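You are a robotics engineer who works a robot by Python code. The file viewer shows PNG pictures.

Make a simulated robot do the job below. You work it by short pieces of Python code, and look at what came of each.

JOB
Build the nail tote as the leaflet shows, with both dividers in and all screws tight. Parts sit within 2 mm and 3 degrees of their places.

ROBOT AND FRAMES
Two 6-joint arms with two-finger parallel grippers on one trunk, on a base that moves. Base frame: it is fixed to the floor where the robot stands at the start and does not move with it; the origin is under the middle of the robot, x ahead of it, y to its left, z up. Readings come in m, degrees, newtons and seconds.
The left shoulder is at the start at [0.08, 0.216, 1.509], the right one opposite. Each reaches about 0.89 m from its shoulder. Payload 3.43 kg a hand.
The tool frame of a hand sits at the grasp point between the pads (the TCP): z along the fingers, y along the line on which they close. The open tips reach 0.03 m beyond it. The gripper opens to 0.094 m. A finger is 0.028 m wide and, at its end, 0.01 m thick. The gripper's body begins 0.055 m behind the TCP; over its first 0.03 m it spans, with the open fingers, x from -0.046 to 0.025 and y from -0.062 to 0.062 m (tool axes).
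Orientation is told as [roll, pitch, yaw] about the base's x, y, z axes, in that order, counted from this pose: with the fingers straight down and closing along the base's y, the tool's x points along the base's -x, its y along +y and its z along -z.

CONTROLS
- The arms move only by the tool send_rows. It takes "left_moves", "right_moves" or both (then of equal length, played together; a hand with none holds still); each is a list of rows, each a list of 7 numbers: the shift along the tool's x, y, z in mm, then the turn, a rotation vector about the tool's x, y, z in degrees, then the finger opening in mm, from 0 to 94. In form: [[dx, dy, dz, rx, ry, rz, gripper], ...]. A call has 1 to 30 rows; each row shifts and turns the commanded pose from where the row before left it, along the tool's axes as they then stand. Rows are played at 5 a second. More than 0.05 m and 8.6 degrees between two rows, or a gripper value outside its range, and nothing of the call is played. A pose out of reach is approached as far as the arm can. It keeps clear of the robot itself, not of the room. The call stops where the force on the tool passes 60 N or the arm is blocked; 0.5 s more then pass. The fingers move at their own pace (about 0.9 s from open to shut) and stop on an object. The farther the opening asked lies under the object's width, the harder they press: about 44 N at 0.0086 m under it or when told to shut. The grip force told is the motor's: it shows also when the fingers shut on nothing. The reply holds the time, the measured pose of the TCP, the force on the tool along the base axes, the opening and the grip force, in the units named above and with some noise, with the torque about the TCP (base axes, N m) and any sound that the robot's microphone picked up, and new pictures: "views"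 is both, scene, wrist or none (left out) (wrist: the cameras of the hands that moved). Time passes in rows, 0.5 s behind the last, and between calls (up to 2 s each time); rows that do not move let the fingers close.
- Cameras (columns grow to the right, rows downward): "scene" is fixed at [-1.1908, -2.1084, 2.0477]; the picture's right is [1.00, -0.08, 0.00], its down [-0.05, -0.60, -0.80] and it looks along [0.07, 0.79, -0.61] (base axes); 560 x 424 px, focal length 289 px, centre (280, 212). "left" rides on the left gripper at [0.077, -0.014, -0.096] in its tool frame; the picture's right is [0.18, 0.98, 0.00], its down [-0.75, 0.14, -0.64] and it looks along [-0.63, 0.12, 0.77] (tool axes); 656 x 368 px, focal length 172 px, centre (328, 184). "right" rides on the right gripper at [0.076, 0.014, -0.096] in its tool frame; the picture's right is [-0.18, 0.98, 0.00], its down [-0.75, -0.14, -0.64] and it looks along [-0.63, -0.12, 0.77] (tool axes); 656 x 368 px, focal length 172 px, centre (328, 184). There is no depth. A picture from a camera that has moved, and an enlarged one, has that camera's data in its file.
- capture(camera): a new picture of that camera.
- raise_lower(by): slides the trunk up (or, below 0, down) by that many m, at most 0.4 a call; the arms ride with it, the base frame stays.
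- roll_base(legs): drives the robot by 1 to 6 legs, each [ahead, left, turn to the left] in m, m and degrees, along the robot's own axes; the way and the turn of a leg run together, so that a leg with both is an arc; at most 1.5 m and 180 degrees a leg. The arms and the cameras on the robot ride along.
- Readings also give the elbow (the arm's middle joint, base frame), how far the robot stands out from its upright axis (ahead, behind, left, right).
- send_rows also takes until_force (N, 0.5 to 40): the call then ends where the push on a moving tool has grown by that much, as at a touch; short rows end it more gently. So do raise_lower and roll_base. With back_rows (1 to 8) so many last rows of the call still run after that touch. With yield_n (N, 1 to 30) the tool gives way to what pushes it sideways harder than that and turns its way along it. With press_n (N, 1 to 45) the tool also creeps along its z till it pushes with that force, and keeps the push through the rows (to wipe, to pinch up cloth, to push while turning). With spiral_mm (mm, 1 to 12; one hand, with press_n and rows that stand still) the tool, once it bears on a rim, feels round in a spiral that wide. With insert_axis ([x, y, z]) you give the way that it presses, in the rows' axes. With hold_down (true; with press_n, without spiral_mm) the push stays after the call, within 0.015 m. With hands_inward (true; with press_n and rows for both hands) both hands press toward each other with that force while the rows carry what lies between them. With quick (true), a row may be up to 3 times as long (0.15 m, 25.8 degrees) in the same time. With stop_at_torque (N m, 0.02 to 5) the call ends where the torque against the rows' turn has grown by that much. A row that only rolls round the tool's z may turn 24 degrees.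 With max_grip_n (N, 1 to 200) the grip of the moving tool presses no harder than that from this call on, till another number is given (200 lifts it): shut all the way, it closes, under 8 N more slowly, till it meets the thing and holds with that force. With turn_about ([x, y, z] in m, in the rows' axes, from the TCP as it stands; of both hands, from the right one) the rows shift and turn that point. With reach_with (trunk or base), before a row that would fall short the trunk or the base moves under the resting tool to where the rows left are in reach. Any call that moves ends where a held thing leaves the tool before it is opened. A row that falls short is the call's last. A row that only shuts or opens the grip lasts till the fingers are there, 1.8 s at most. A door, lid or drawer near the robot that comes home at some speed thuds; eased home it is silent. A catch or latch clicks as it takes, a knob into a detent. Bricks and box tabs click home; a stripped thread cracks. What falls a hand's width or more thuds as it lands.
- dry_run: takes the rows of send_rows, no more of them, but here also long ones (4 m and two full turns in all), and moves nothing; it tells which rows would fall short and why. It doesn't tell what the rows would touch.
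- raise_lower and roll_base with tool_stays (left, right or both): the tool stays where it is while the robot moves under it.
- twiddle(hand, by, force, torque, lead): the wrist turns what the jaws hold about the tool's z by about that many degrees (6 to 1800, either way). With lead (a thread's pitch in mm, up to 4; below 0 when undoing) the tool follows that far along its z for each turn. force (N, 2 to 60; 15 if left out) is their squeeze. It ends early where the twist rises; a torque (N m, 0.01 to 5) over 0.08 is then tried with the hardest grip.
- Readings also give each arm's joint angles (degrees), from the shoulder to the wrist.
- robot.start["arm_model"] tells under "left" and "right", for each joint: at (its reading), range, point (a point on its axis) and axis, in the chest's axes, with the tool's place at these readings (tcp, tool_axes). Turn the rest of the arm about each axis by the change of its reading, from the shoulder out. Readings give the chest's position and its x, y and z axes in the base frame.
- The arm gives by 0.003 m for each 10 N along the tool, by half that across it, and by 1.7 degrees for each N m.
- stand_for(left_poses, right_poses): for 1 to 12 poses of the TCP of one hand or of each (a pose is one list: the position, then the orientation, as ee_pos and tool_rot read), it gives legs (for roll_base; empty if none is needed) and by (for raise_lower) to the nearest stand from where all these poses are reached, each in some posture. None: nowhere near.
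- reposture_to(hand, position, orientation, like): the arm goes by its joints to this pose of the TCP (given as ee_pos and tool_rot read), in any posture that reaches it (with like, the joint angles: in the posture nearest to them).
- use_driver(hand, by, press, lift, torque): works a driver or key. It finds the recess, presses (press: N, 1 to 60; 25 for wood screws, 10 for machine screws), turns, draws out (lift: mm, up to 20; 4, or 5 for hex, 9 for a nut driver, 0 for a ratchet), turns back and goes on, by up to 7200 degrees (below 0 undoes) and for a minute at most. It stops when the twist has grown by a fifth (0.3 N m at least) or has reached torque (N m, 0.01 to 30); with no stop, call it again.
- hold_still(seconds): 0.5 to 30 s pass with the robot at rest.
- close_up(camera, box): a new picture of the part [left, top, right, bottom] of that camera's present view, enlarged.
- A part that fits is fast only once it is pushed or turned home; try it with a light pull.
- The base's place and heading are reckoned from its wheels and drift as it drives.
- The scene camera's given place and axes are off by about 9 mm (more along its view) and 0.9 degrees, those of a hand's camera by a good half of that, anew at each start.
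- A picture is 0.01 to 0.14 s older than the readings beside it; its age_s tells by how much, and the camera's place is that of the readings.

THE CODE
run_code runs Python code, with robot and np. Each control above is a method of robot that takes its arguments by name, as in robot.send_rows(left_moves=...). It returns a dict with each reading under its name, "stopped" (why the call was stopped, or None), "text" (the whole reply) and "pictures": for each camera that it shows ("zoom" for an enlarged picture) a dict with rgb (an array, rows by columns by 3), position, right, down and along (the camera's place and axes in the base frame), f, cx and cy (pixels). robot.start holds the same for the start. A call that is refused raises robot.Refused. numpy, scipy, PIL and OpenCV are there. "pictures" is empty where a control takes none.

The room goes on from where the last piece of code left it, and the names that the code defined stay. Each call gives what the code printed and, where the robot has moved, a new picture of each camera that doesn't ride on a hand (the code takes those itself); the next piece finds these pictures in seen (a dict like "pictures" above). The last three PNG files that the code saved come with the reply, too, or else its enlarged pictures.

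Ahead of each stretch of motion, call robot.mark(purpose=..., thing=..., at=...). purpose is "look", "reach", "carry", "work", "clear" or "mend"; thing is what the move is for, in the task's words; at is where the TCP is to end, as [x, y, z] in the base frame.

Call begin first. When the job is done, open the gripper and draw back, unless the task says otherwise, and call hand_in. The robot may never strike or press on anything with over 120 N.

Request:
begin()

```text
The code runs in /workdir/runs/start0.
t: 0.0
left_ee_pos: [0.5269, -0.0729, 1.1219]
left_tool_rot: [-0.2, -0.1, 0.0]
left_force: [-0.3, -0.7, -0.1]
left_wrist_torque: [-0.02, 0.01, 0.02]
left_grip_width: 0.0943
left_grip_force: 0.0
left_joint angles: [-32.9, 33.0, 0.0, 82.3, 0.1, -115.2, 32.9]
left_elbow: [0.2709, 0.0909, 1.2238]
right_ee_pos: [0.2414, -0.7052, 1.0548]
right_tool_rot: [0.1, 0.0, 0.0]
right_force: [0.0, 0.0, 0.3]
right_wrist_torque: [-0.01, 0.0, -0.01]
right_grip_width: 0.094
right_grip_force: 0.2
right_joint angles: [71.6, 27.3, 0.0, 79.5, 0.0, -106.9, -71.6]
right_elbow: [0.1421, -0.4037, 1.204]
trunk travel left (down, up): [-0.84, 0.0]
robot x, y, heading: [-0.0005, 0.0023, 0.1]
stands out: [0.58, 0.332, 0.312, 0.765]
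chest position: [0.0006, -0.0005, 1.5095]
chest axes: [[1.0, 0.0, -0.0002], [0.0, 1.0, 0.0002], [0.0002, -0.0002, 1.0]]
at 0 s; pictures: scene
```

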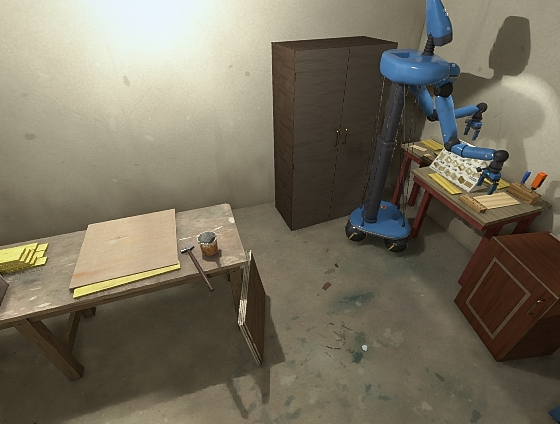

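```python
from PIL import Image
import json
def save(p,name,scale=1):
    im=Image.fromarray(np.asarray(p['rgb']).astype(np.uint8))
    if scale!=1: im=im.resize((int(im.width*scale),int(im.height*scale)),Image.LANCZOS)
    im.save(name)
print(robot.start.keys())
print(robot.start['arm_model'])
r=robot.close_up(camera='scene',box=[400,120,560,240]); save(r['pictures']['zoom'],'a.png')
print({k:v for k,v in r['pictures']['zoom'].items() if k!='rgb'}, r['pictures']['zoom']['rgb'].shape)
L0=robot.capture(camera='left')['pictures']['left']; save(L0,'l.png',2)
R0=robot.capture(camera='right')['pictures']['right']; save(R0,'r.png',2)
print({k:v for k,v in L0.items() if k!='rgb'})
print({k:v for k,v in R0.items() if k!='rgb'})
```

```text
dict_keys(['stopped', 'text', 't', 'left_ee_pos', 'left_tool_rot', 'left_force', 'left_wrist_torque', 'left_grip_width', 'left_grip_force', 'left_joint angles', 'left_elbow', 'right_ee_pos', 'right_tool_rot', 'right_force', 'right_wrist_torque', 'right_grip_width', 'right_grip_force', 'right_joint angles', 'right_elbow', 'trunk travel left (down, up)', 'robot x, y, heading', 'stands out', 'chest position', 'chest axes', 'pictures', 'arm_model'])
{'left': {'at': [-32.88, 32.97, 0.0, 82.33, 0.08, -115.17, 32.93], 'range': [[-107.0, 107.0], [-66.0, 124.0], [0.0, 0.0], [2.0, 147.0], [-164.0, 164.0], [-115.0, 115.0], [-172.0, 172.0]], 'point': [[0.0797, 0.2159, 0.1021], [0.0797, 0.2159, 0.0002], [0.1294, 0.1838, -0.091], [0.2715, 0.0919, -0.2837], [0.3619, 0.0335, -0.2737], [0.5259, -0.0725, -0.1814], [0.526, -0.0727, -0.2514]], 'axis': [[-0.0002, 0.0002, 1.0], [-0.5428, -0.8398, 0.0], [0.0, 0.0, 0.0], [-0.5428, -0.8398, 0.0], [-0.7593, 0.4907, -0.4275], [-0.5433, -0.8395, 0.0013], [-0.0013, 0.0025, 1.0]], 'slides': [False, False, False, False, False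, False, False], 'tcp': [0.5261, -0.073, -0.3864], 'tool_axes': [[-1.0, -0.0003, -0.0013], [-0.0003, 1.0, -0.0025], [0.0013, -0.0025, -1.0]]}, 'right': {'at': [71.62, 27.32, 0.0, 79.53, -0.01, -106.85, -71.62], 'range': [[-107.0, 107.0], [-66.0, 124.0], [0.0, 0.0], [2.0, 147.0], [-164.0, 164.0], [-115.0, 115.0], [-172.0, 172.0]], 'point': [[0.0797, -0.2153, 0.1021], [0.0797, -0.2154, 0.0003], [0.0955, -0.2627, -0.0963], [0.1426, -0.4045, -0.3047], [0.1766, -0.507, -0.3107], [0.2418, -0.7031, -0.248], [0.2418, -0.7031, -0.318]], 'axis': [[0.0002, -0.0002, -1.0], [-0.949, -0.3153, -0.0001], [0.0, 0.0, 0.0], [-0.949, -0.3153, -0.0001], [0.3017, -0.9082, 0.2901], [-0.949, -0.3153, 0.0], [0.0001, -0.0002, -1.0]], 'slides': [False, False, False, False, False, False, False], 'tcp': [0.2418, -0.7031, -0.453], 'tool_axes': [[-1.0, 0.0001, -0.0001], [0.0001, 1.0, -0.0002], [0.0001, -0.0002, -1.0]]}}
{'position': array([-1.1908, -2.1084,  2.0477]), 'right': array([ 0.9966, -0.0821,  0.    ]), 'down': array([-0.0497, -0.6033, -0.796 ]), 'along': array([ 0.0653,  0.7933, -0.6053]), 'f': 1011.4, 'cx': -420.0, 'cy': 324.0, 'age_s': 0.05} (424, 560, 3)
{'position': array([ 0.4482, -0.0879,  1.218 ]), 'right': array([-0.1845,  0.9828, -0.0029]), 'down': array([0.7534, 0.1434, 0.6418]), 'along': array([ 0.6312,  0.1162, -0.7669]), 'f': 171.6, 'cx': 328.0, 'cy': 184.0, 'age_s': 0.024}
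{'position': array([ 0.1652, -0.6886,  1.1516]), 'right': array([ 1.847e-01,  9.828e-01, -3.000e-04]), 'down': array([ 0.7534, -0.1414,  0.6423]), 'along': array([ 0.6311, -0.1188, -0.7665]), 'f': 171.6, 'cx': 328.0, 'cy': 184.0, 'age_s': 0.048}
at 0 s; pictures: a.png, l.png, r.png
```

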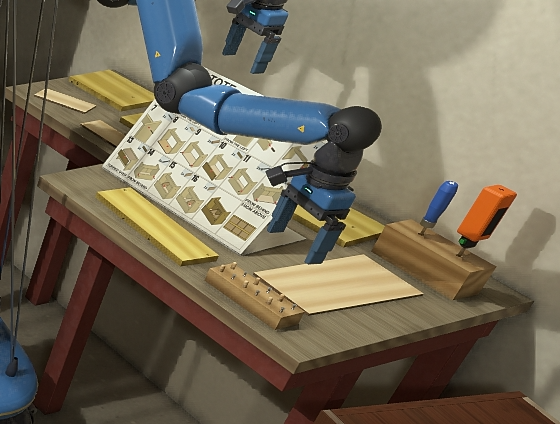

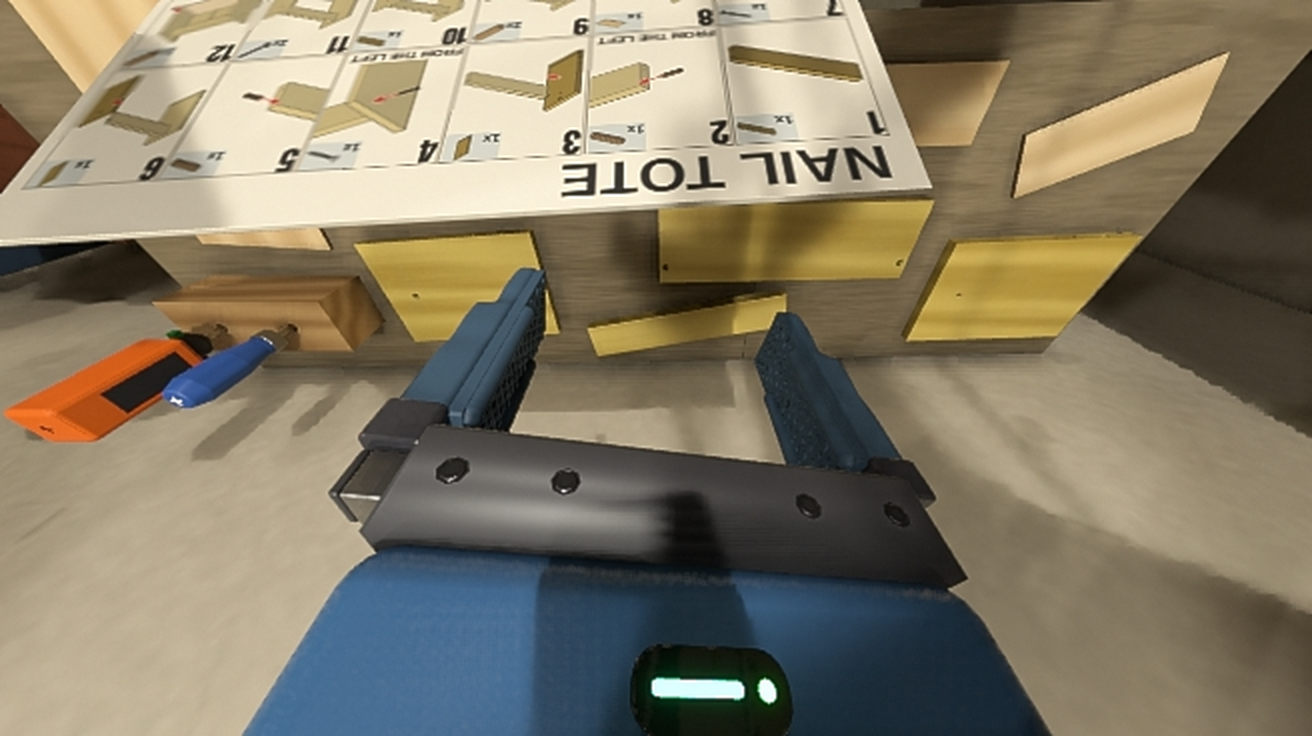

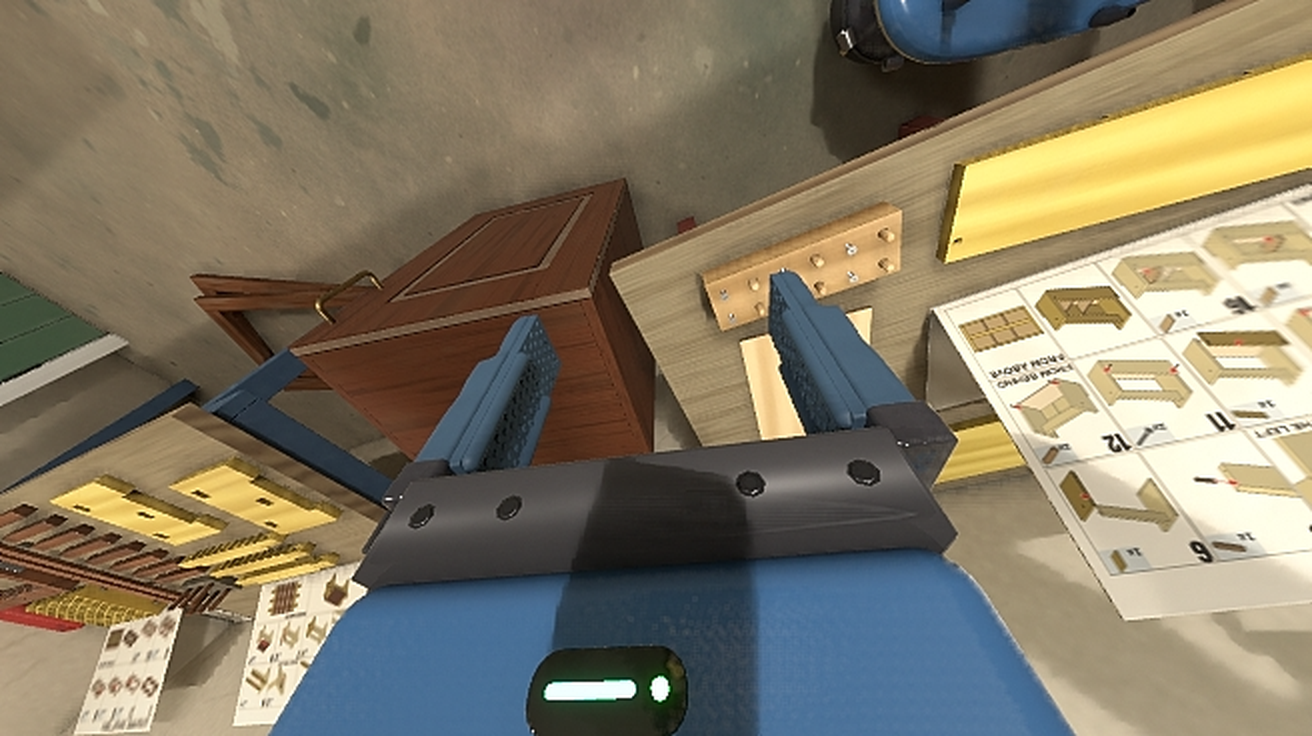

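```python
def zoom(cam,box,name=None,rot=False,scale=1):
    p=robot.close_up(camera=cam,box=list(box))['pictures']['zoom']
    if name:
        im=Image.fromarray(np.asarray(p['rgb']).astype(np.uint8))
        if rot: im=im.rotate(180)
        if scale!=1: im=im.resize((int(im.width*scale),int(im.height*scale)),Image.LANCZOS)
        im.save(name)
    return p
p=zoom('scene',[422,136,502,196],'a.png',scale=2)
p=zoom('left',[220,0,450,110],'b.png',True,2);print(p['rgb'].shape)
p=zoom('left',[0,0,240,120],'c.png',True,2)
```

```text
(368, 656, 3)
at 0 s; pictures: a.png, b.png, c.png
```

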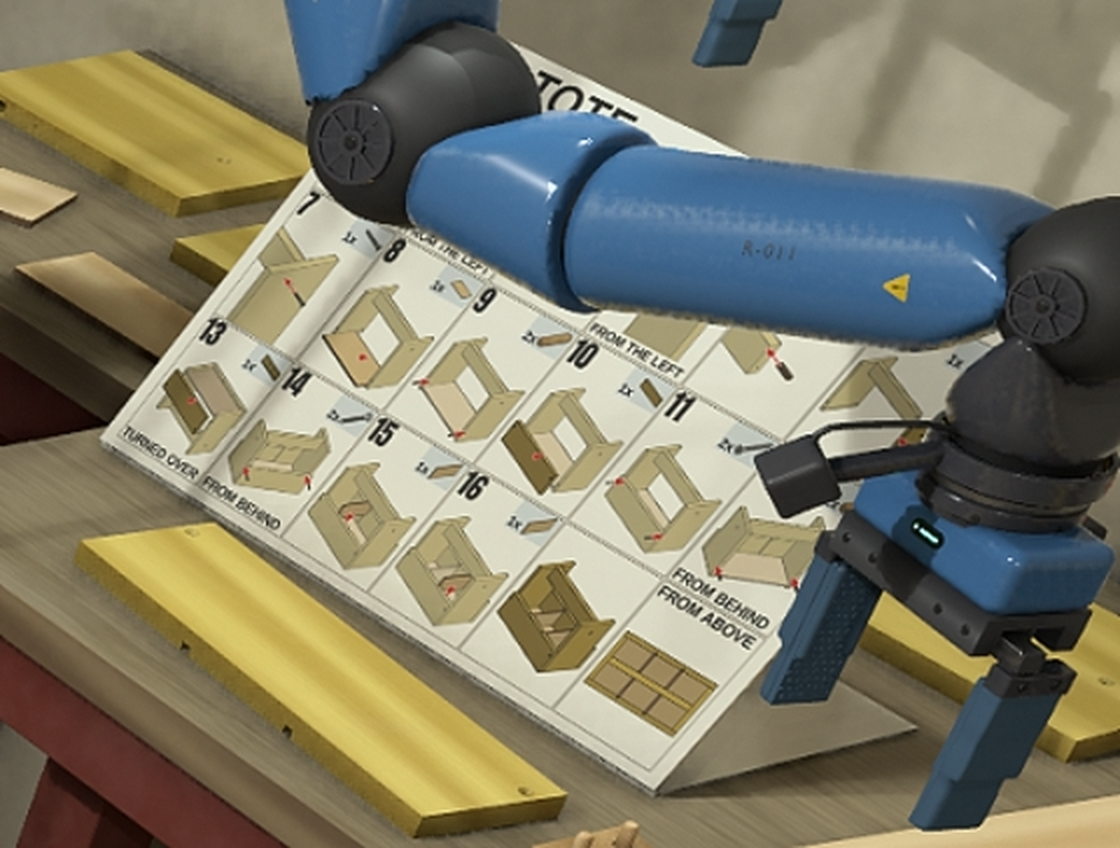

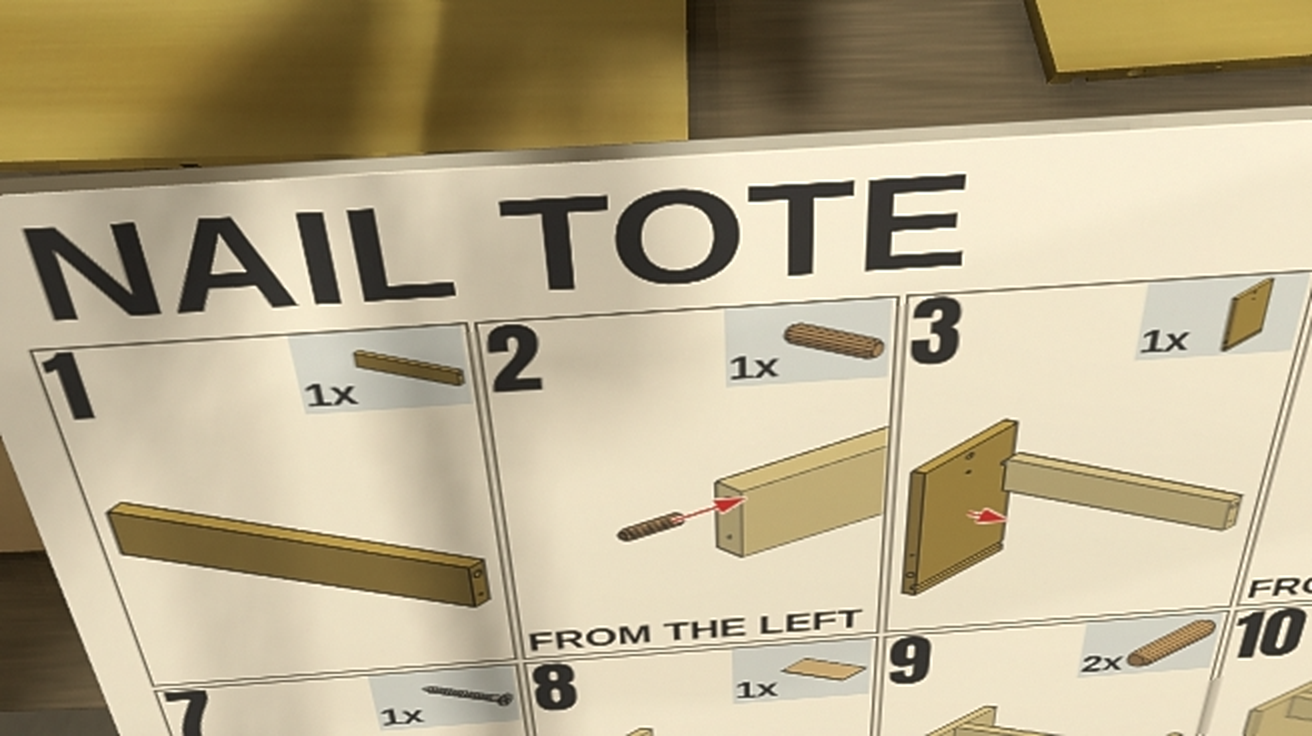

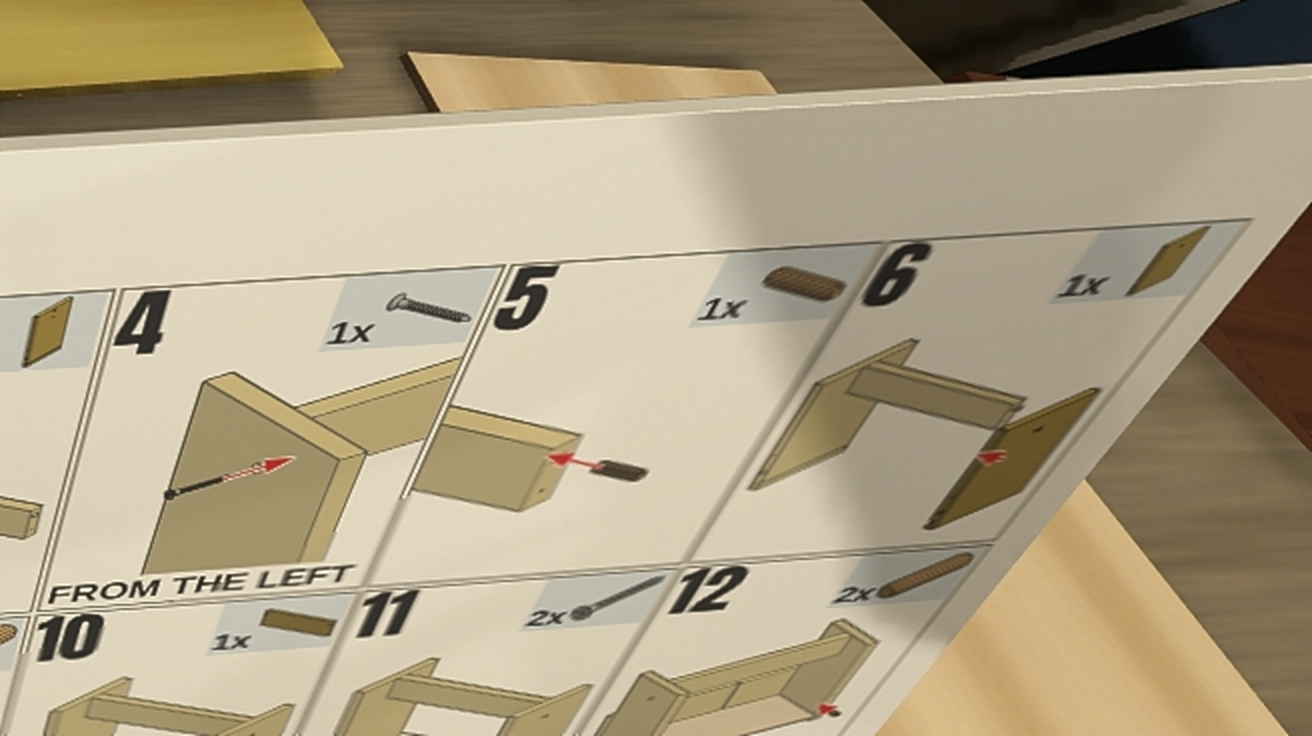

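```python
p=zoom('right',[470,110,580,200],'a.png',True,2)
p=zoom('right',[546,90,656,200],'b.png',True,2)
p=zoom('right',[330,85,470,175],'c.png',True,2)
```

```text
at 0 s; pictures: a.png, b.png, c.png
```

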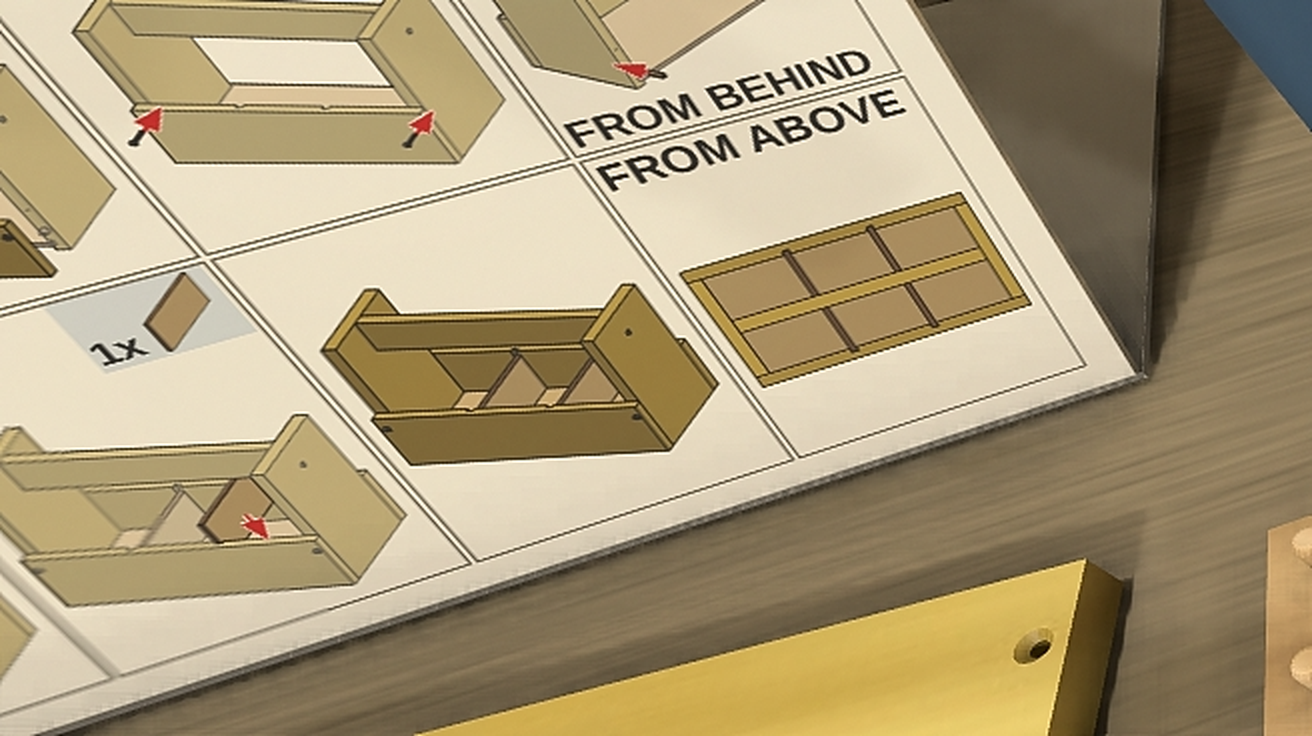

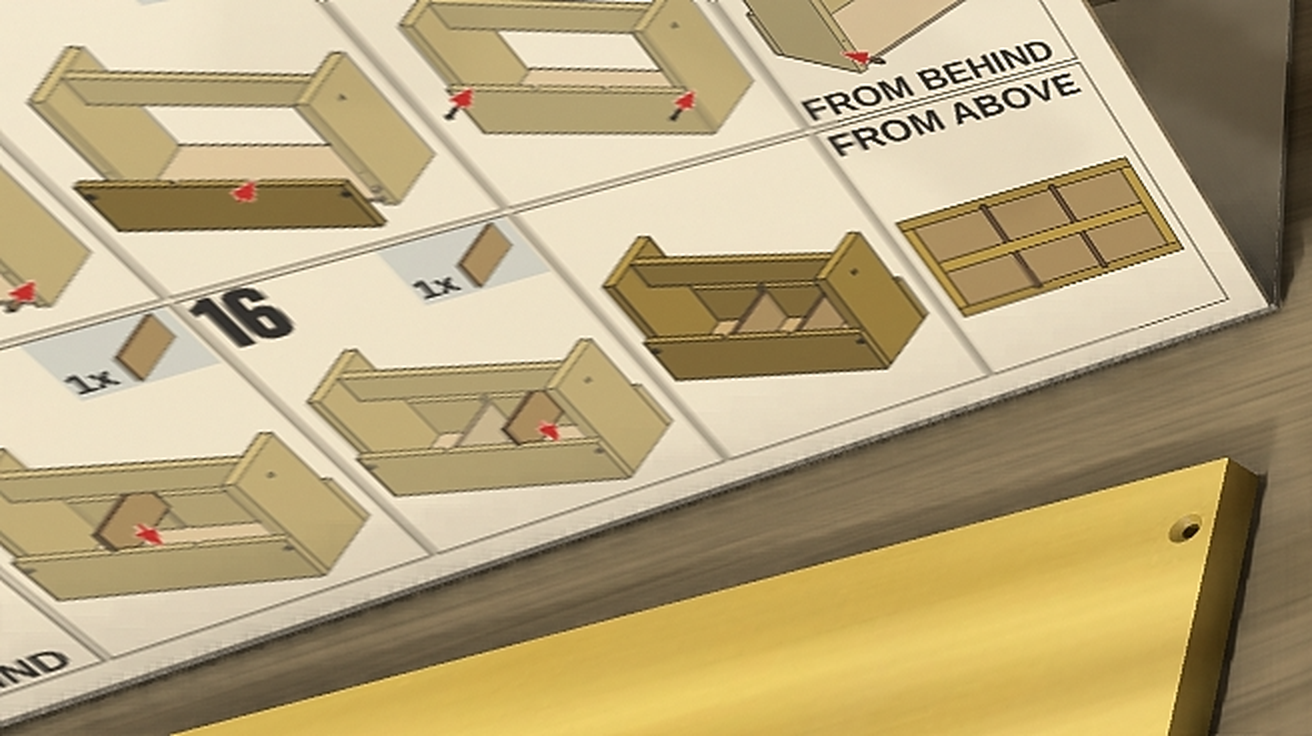

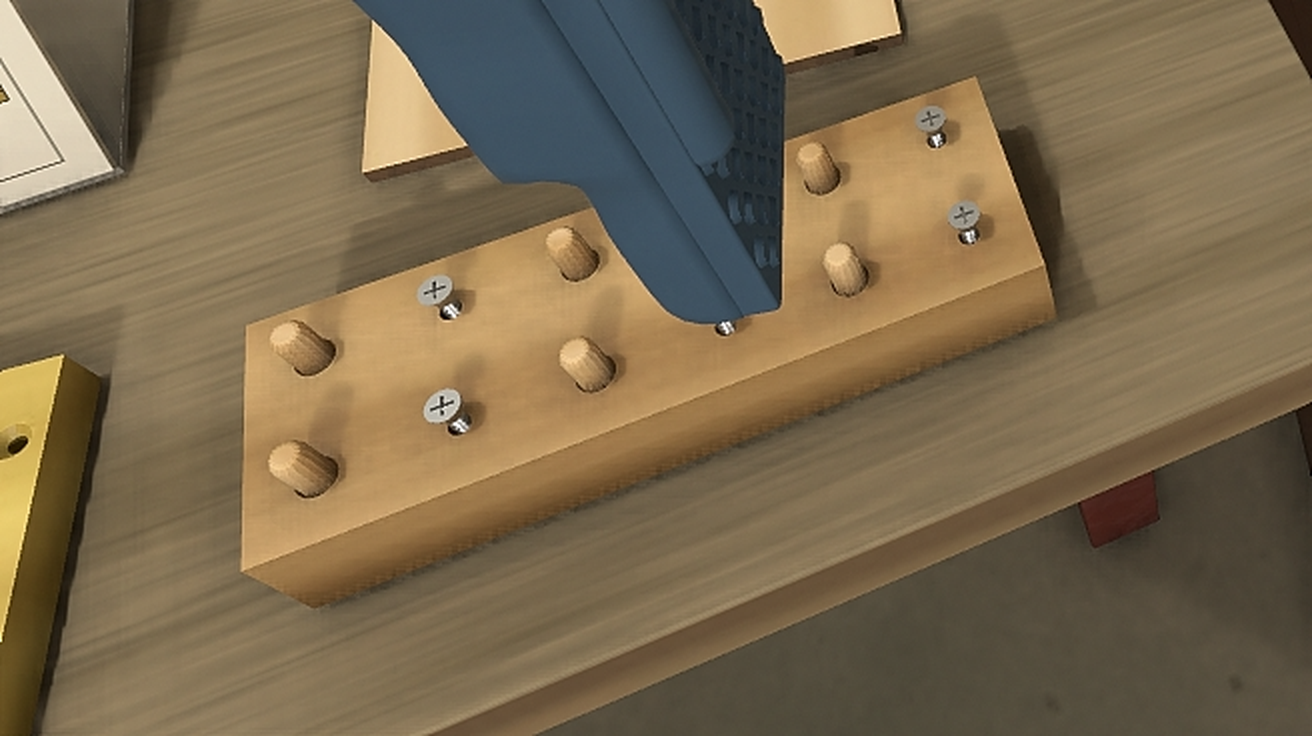

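```python
p=zoom('scene',[428,148,468,178],'a.png',False,2)
p=zoom('scene',[445,160,485,190],'b.png',False,2)
p=zoom('scene',[395,130,465,182],'c.png',False,2)
```

```text
at 0 s; pictures: a.png, b.png, c.png
```

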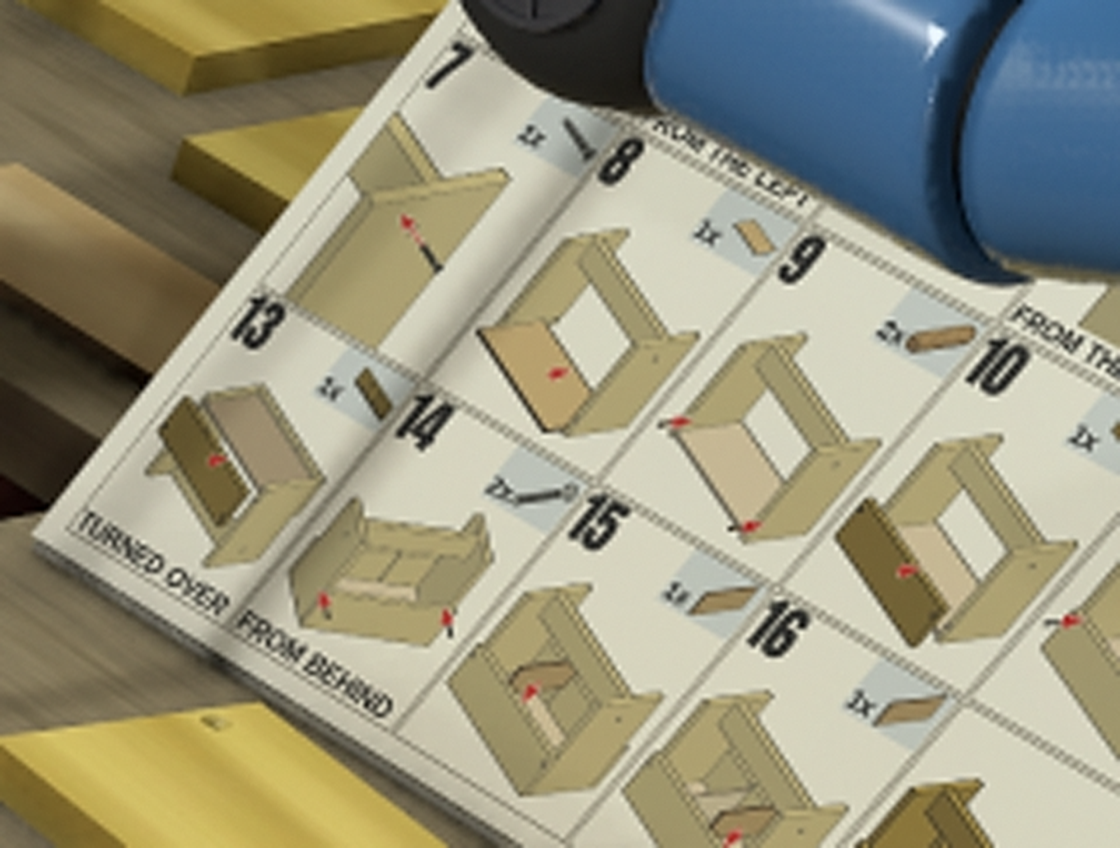

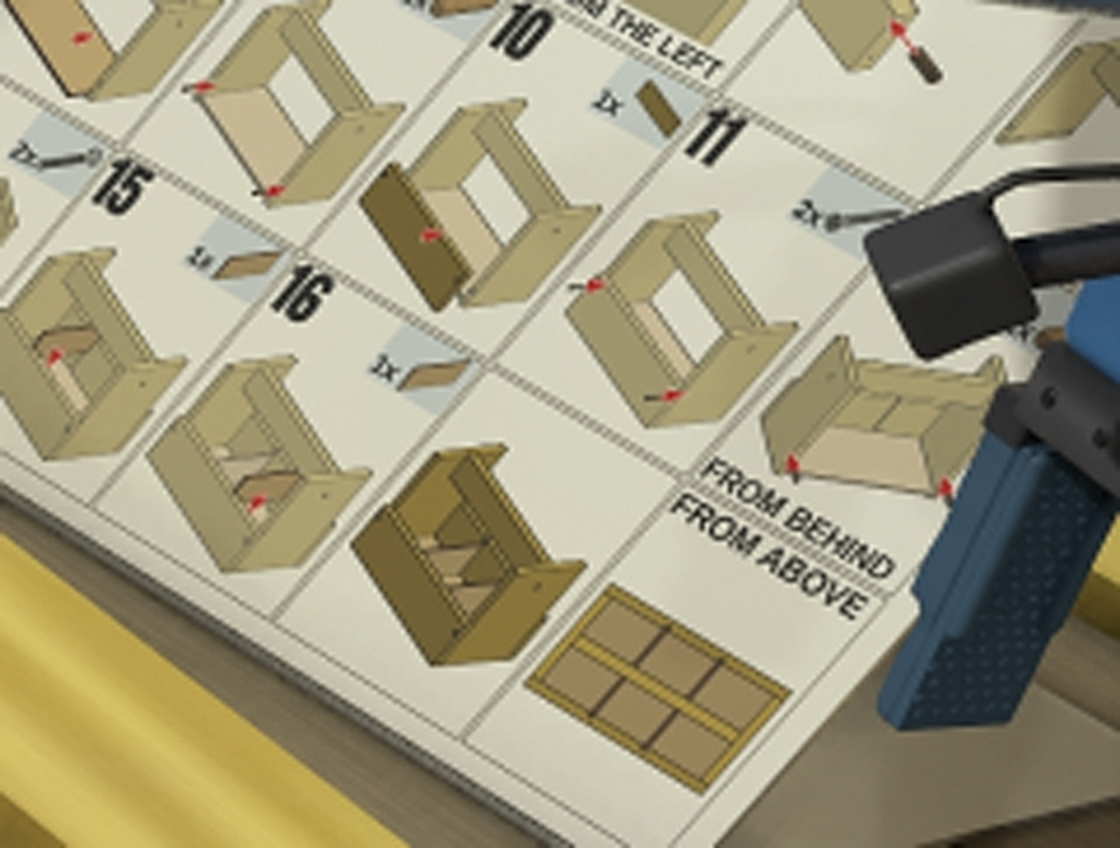

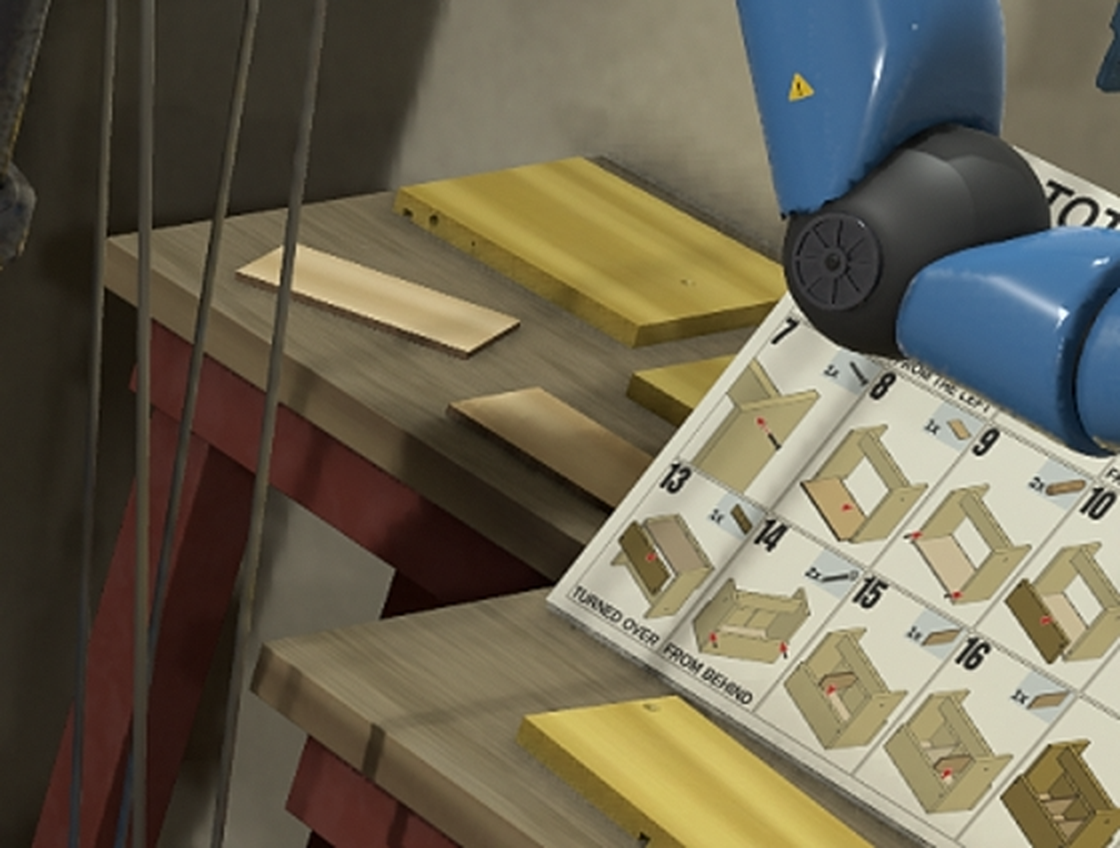

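```python
import time, cv2, pickle
from scipy.spatial.transform import Rotation as Rot
def cam(p): return {k:(np.array(v,float) if k in('position','right','down','along') else v) for k,v in p.items()}
def ray(p,u,v):
    d=np.array(p['along'])+np.array(p['right'])*(u-p['cx'])/p['f']+np.array(p['down'])*(v-p['cy'])/p['f']
    return d/np.linalg.norm(d)
def proj(p,X):
    X=np.asarray(X,float)-np.array(p['position'])
    z=X@np.array(p['along'])
    return np.stack([p['cx']+p['f']*(X@np.array(p['right']))/z, p['cy']+p['f']*(X@np.array(p['down']))/z],-1)
def hit(p,u,v,z):
    d=ray(p,u,v); o=np.array(p['position']); return o+d*(z-o[2])/d[2]
def tri(obs):
    A=np.zeros((3,3));b=np.zeros(3)
    for p,u,v in obs:
        d=ray(p,u,v);M=np.eye(3)-np.outer(d,d);A+=M;b+=M@np.array(p['position'])
    X=np.linalg.solve(A,b)
    return X,[round(float(np.linalg.norm(np.cross(X-np.array(p['position']),ray(p,u,v))))*1000,1) for p,u,v in obs]
def mosaic(c,k=4,box=None):
    W,H=(560,424) if c=='scene' else (656,368)
    base=robot.capture(camera=c)['pictures'][c]
    w,h=W//k,H//k
    out=cv2.resize(np.asarray(base['rgb']).astype(np.uint8),(W*k,H*k),interpolation=cv2.INTER_CUBIC)
    for j in range(k):
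        for i in range(k):
            b=[i*w,j*h,(i+1)*w,(j+1)*h]
            if box is not None and (b[2]<=box[0] or b[0]>=box[2] or b[3]<=box[1] or b[1]>=box[3]): continue
            z=robot.close_up(camera=c,box=b)['pictures']['zoom']
            out[j*H:(j+1)*H,i*W:(i+1)*W]=z['rgb']
            last=(b,z)
    m=dict(base); m['rgb']=out; m['f']=base['f']*k; m['cx']=base['cx']*k; m['cy']=base['cy']*k
    return m
t=time.time()
ML0=mosaic('left'); MR0=mosaic('right'); print(time.time()-t)
MS0=mosaic('scene',8,[380,100,560,260]); print(time.time()-t)
z=robot.close_up(camera='left',box=[164,92,328,184])['pictures']['zoom'];print({k:v for k,v in z.items() if k!='rgb'})
Image.fromarray(ML0['rgb'][:900]).rotate(180).save('a.png')
Image.fromarray(MS0['rgb'][130*8:240*8,390*8:560*8]).save('b.png')
Image.fromarray(MR0['rgb'][:1000,1100:]).save('c.png')
```

```text
16.650349378585815
22.73508596420288
{'position': array([ 0.4482, -0.0879,  1.218 ]), 'right': array([-0.1845,  0.9828, -0.0029]), 'down': array([0.7534, 0.1434, 0.6418]), 'along': array([ 0.6312,  0.1162, -0.7669]), 'f': 686.2, 'cx': 656.0, 'cy': 368.0, 'age_s': 0.024}
at 0 s; pictures: b.png, c.png
```

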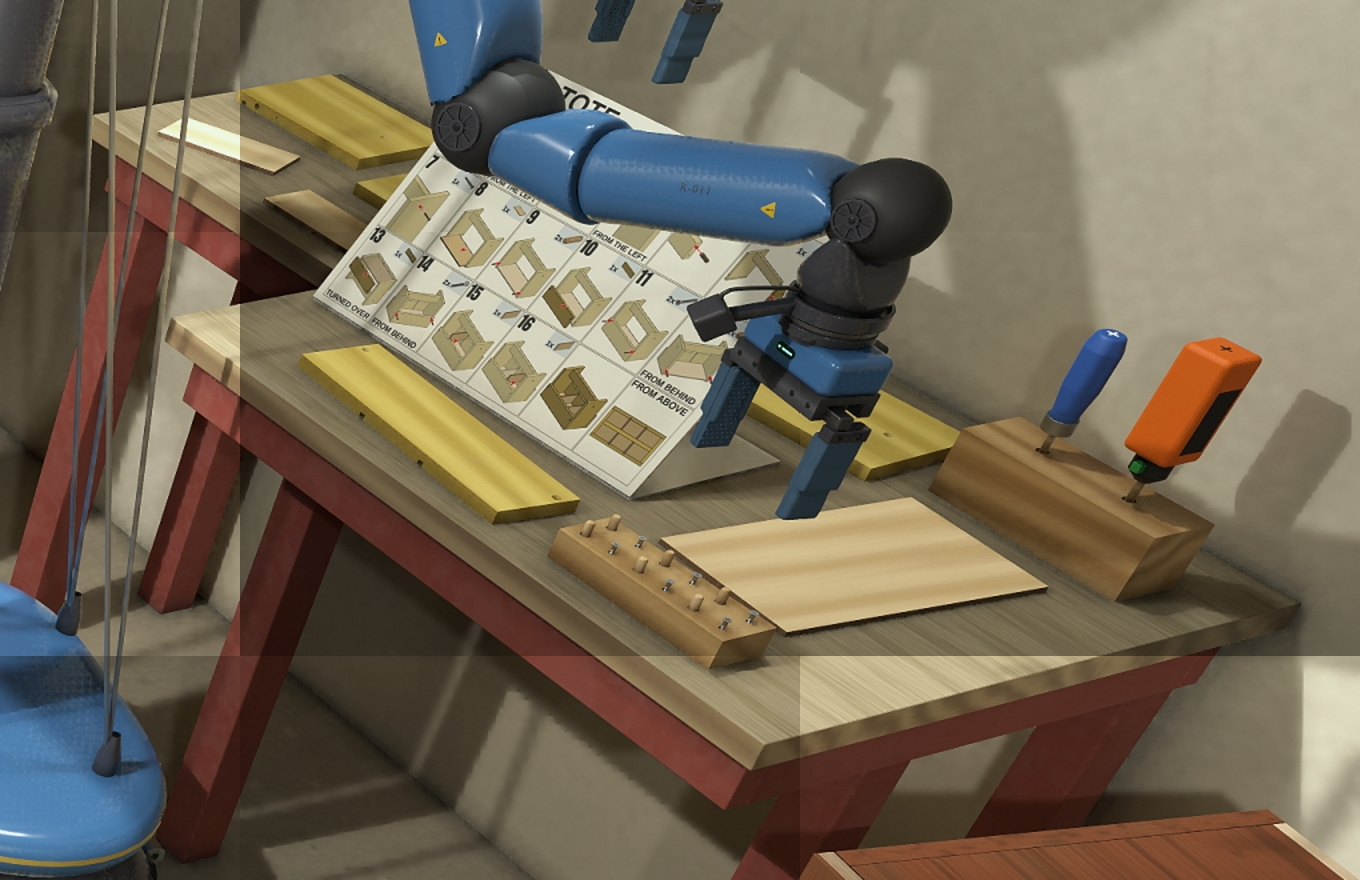

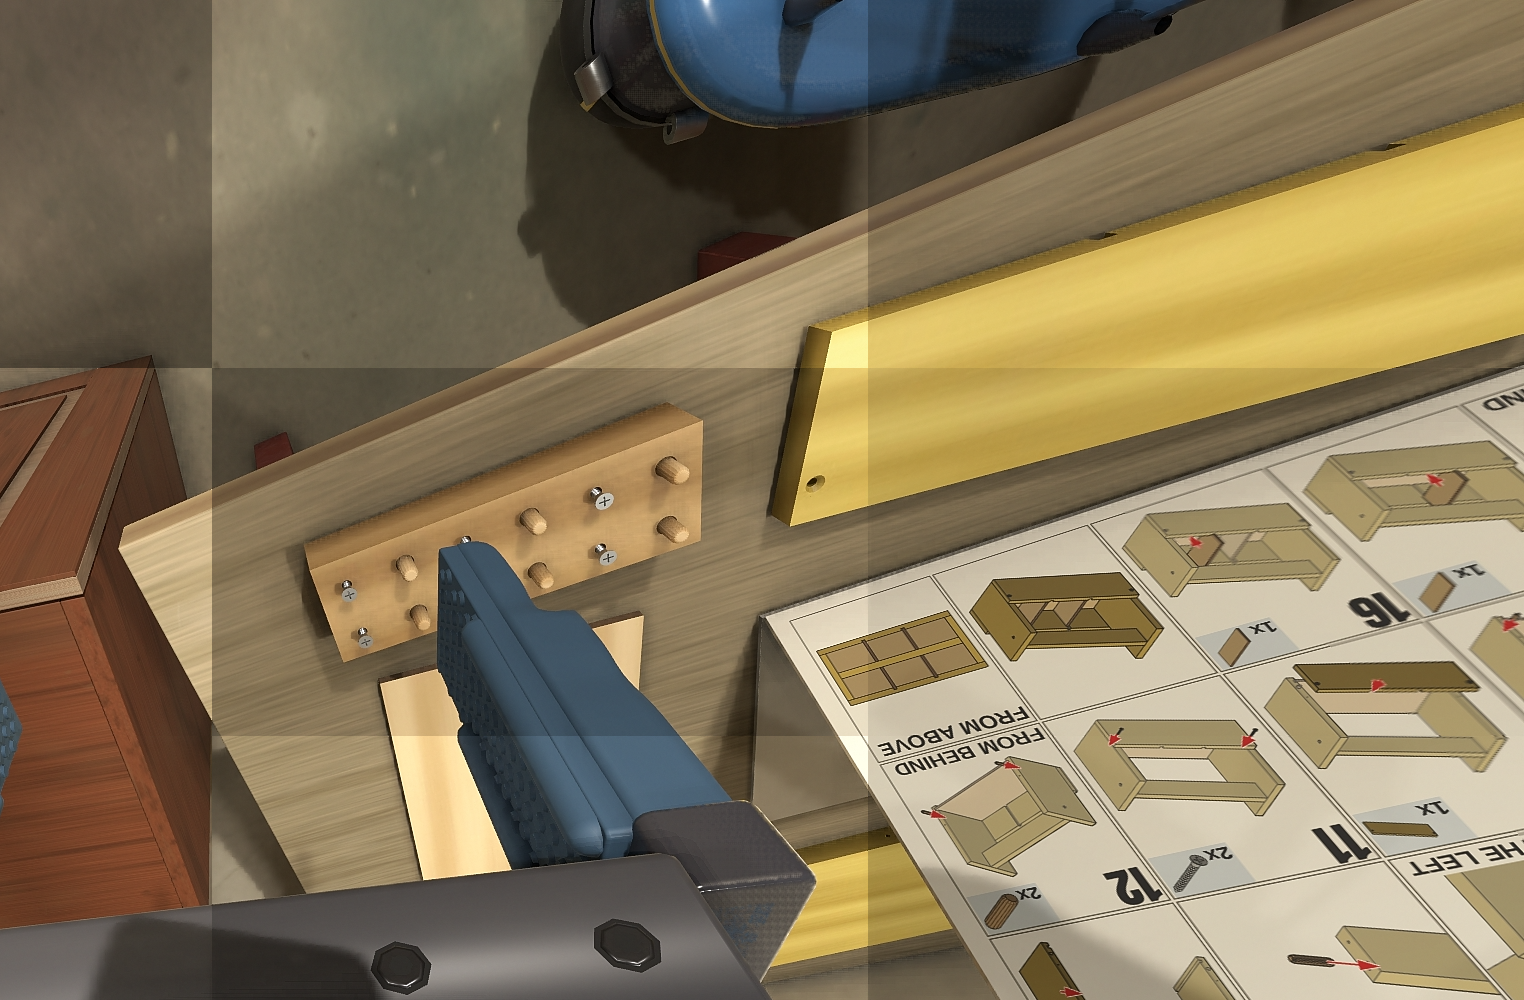

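```python
def S(u,v): return (MS0,u+390*8,v+130*8)
def Rr(u,v): return (MR0,u+1100,v)
for n,o in dict(tcorner=[S(765,745),Rr(119,547)],leaf=[S(632,497),Rr(762,616)],side1=[S(495,512),Rr(832,331)],side2=[S(580,501),Rr(791,526)],blk=[S(555,528),Rr(702,421)],blk2=[S(716,643),Rr(314,567)],bot=[S(661,538),Rr(643,616)],bot2=[S(787,632),Rr(380,683)]).items():
    print(n,tri(o))
Image.fromarray(ML0['rgb'][:900,:1400]).save('a.png')
Image.fromarray(ML0['rgb'][:900,1224:]).save('b.png')
```

```text
tcorner (array([ 0.28947422, -0.75465054,  0.83818101]), [8.5, 8.5])
leaf (array([ 0.35283741, -0.46133248,  0.87852551]), [17.9, 17.9])
side1 (array([ 0.25280657, -0.43145783,  0.83616609]), [22.0, 22.0])
side2 (array([ 0.32434955, -0.44050593,  0.85653625]), [20.0, 20.0])
blk (array([ 0.26422217, -0.49661403,  0.86645229]), [21.7, 21.7])
blk2 (array([ 0.29516278, -0.66432693,  0.87478971]), [12.0, 12.0])
bot (array([ 0.34453751, -0.51672859,  0.87552839]), [15.4, 15.4])
bot2 (array([ 0.37394041, -0.63968688,  0.86476541]), [7.4, 7.4])
at 0 s; pictures: a.png, b.png
```

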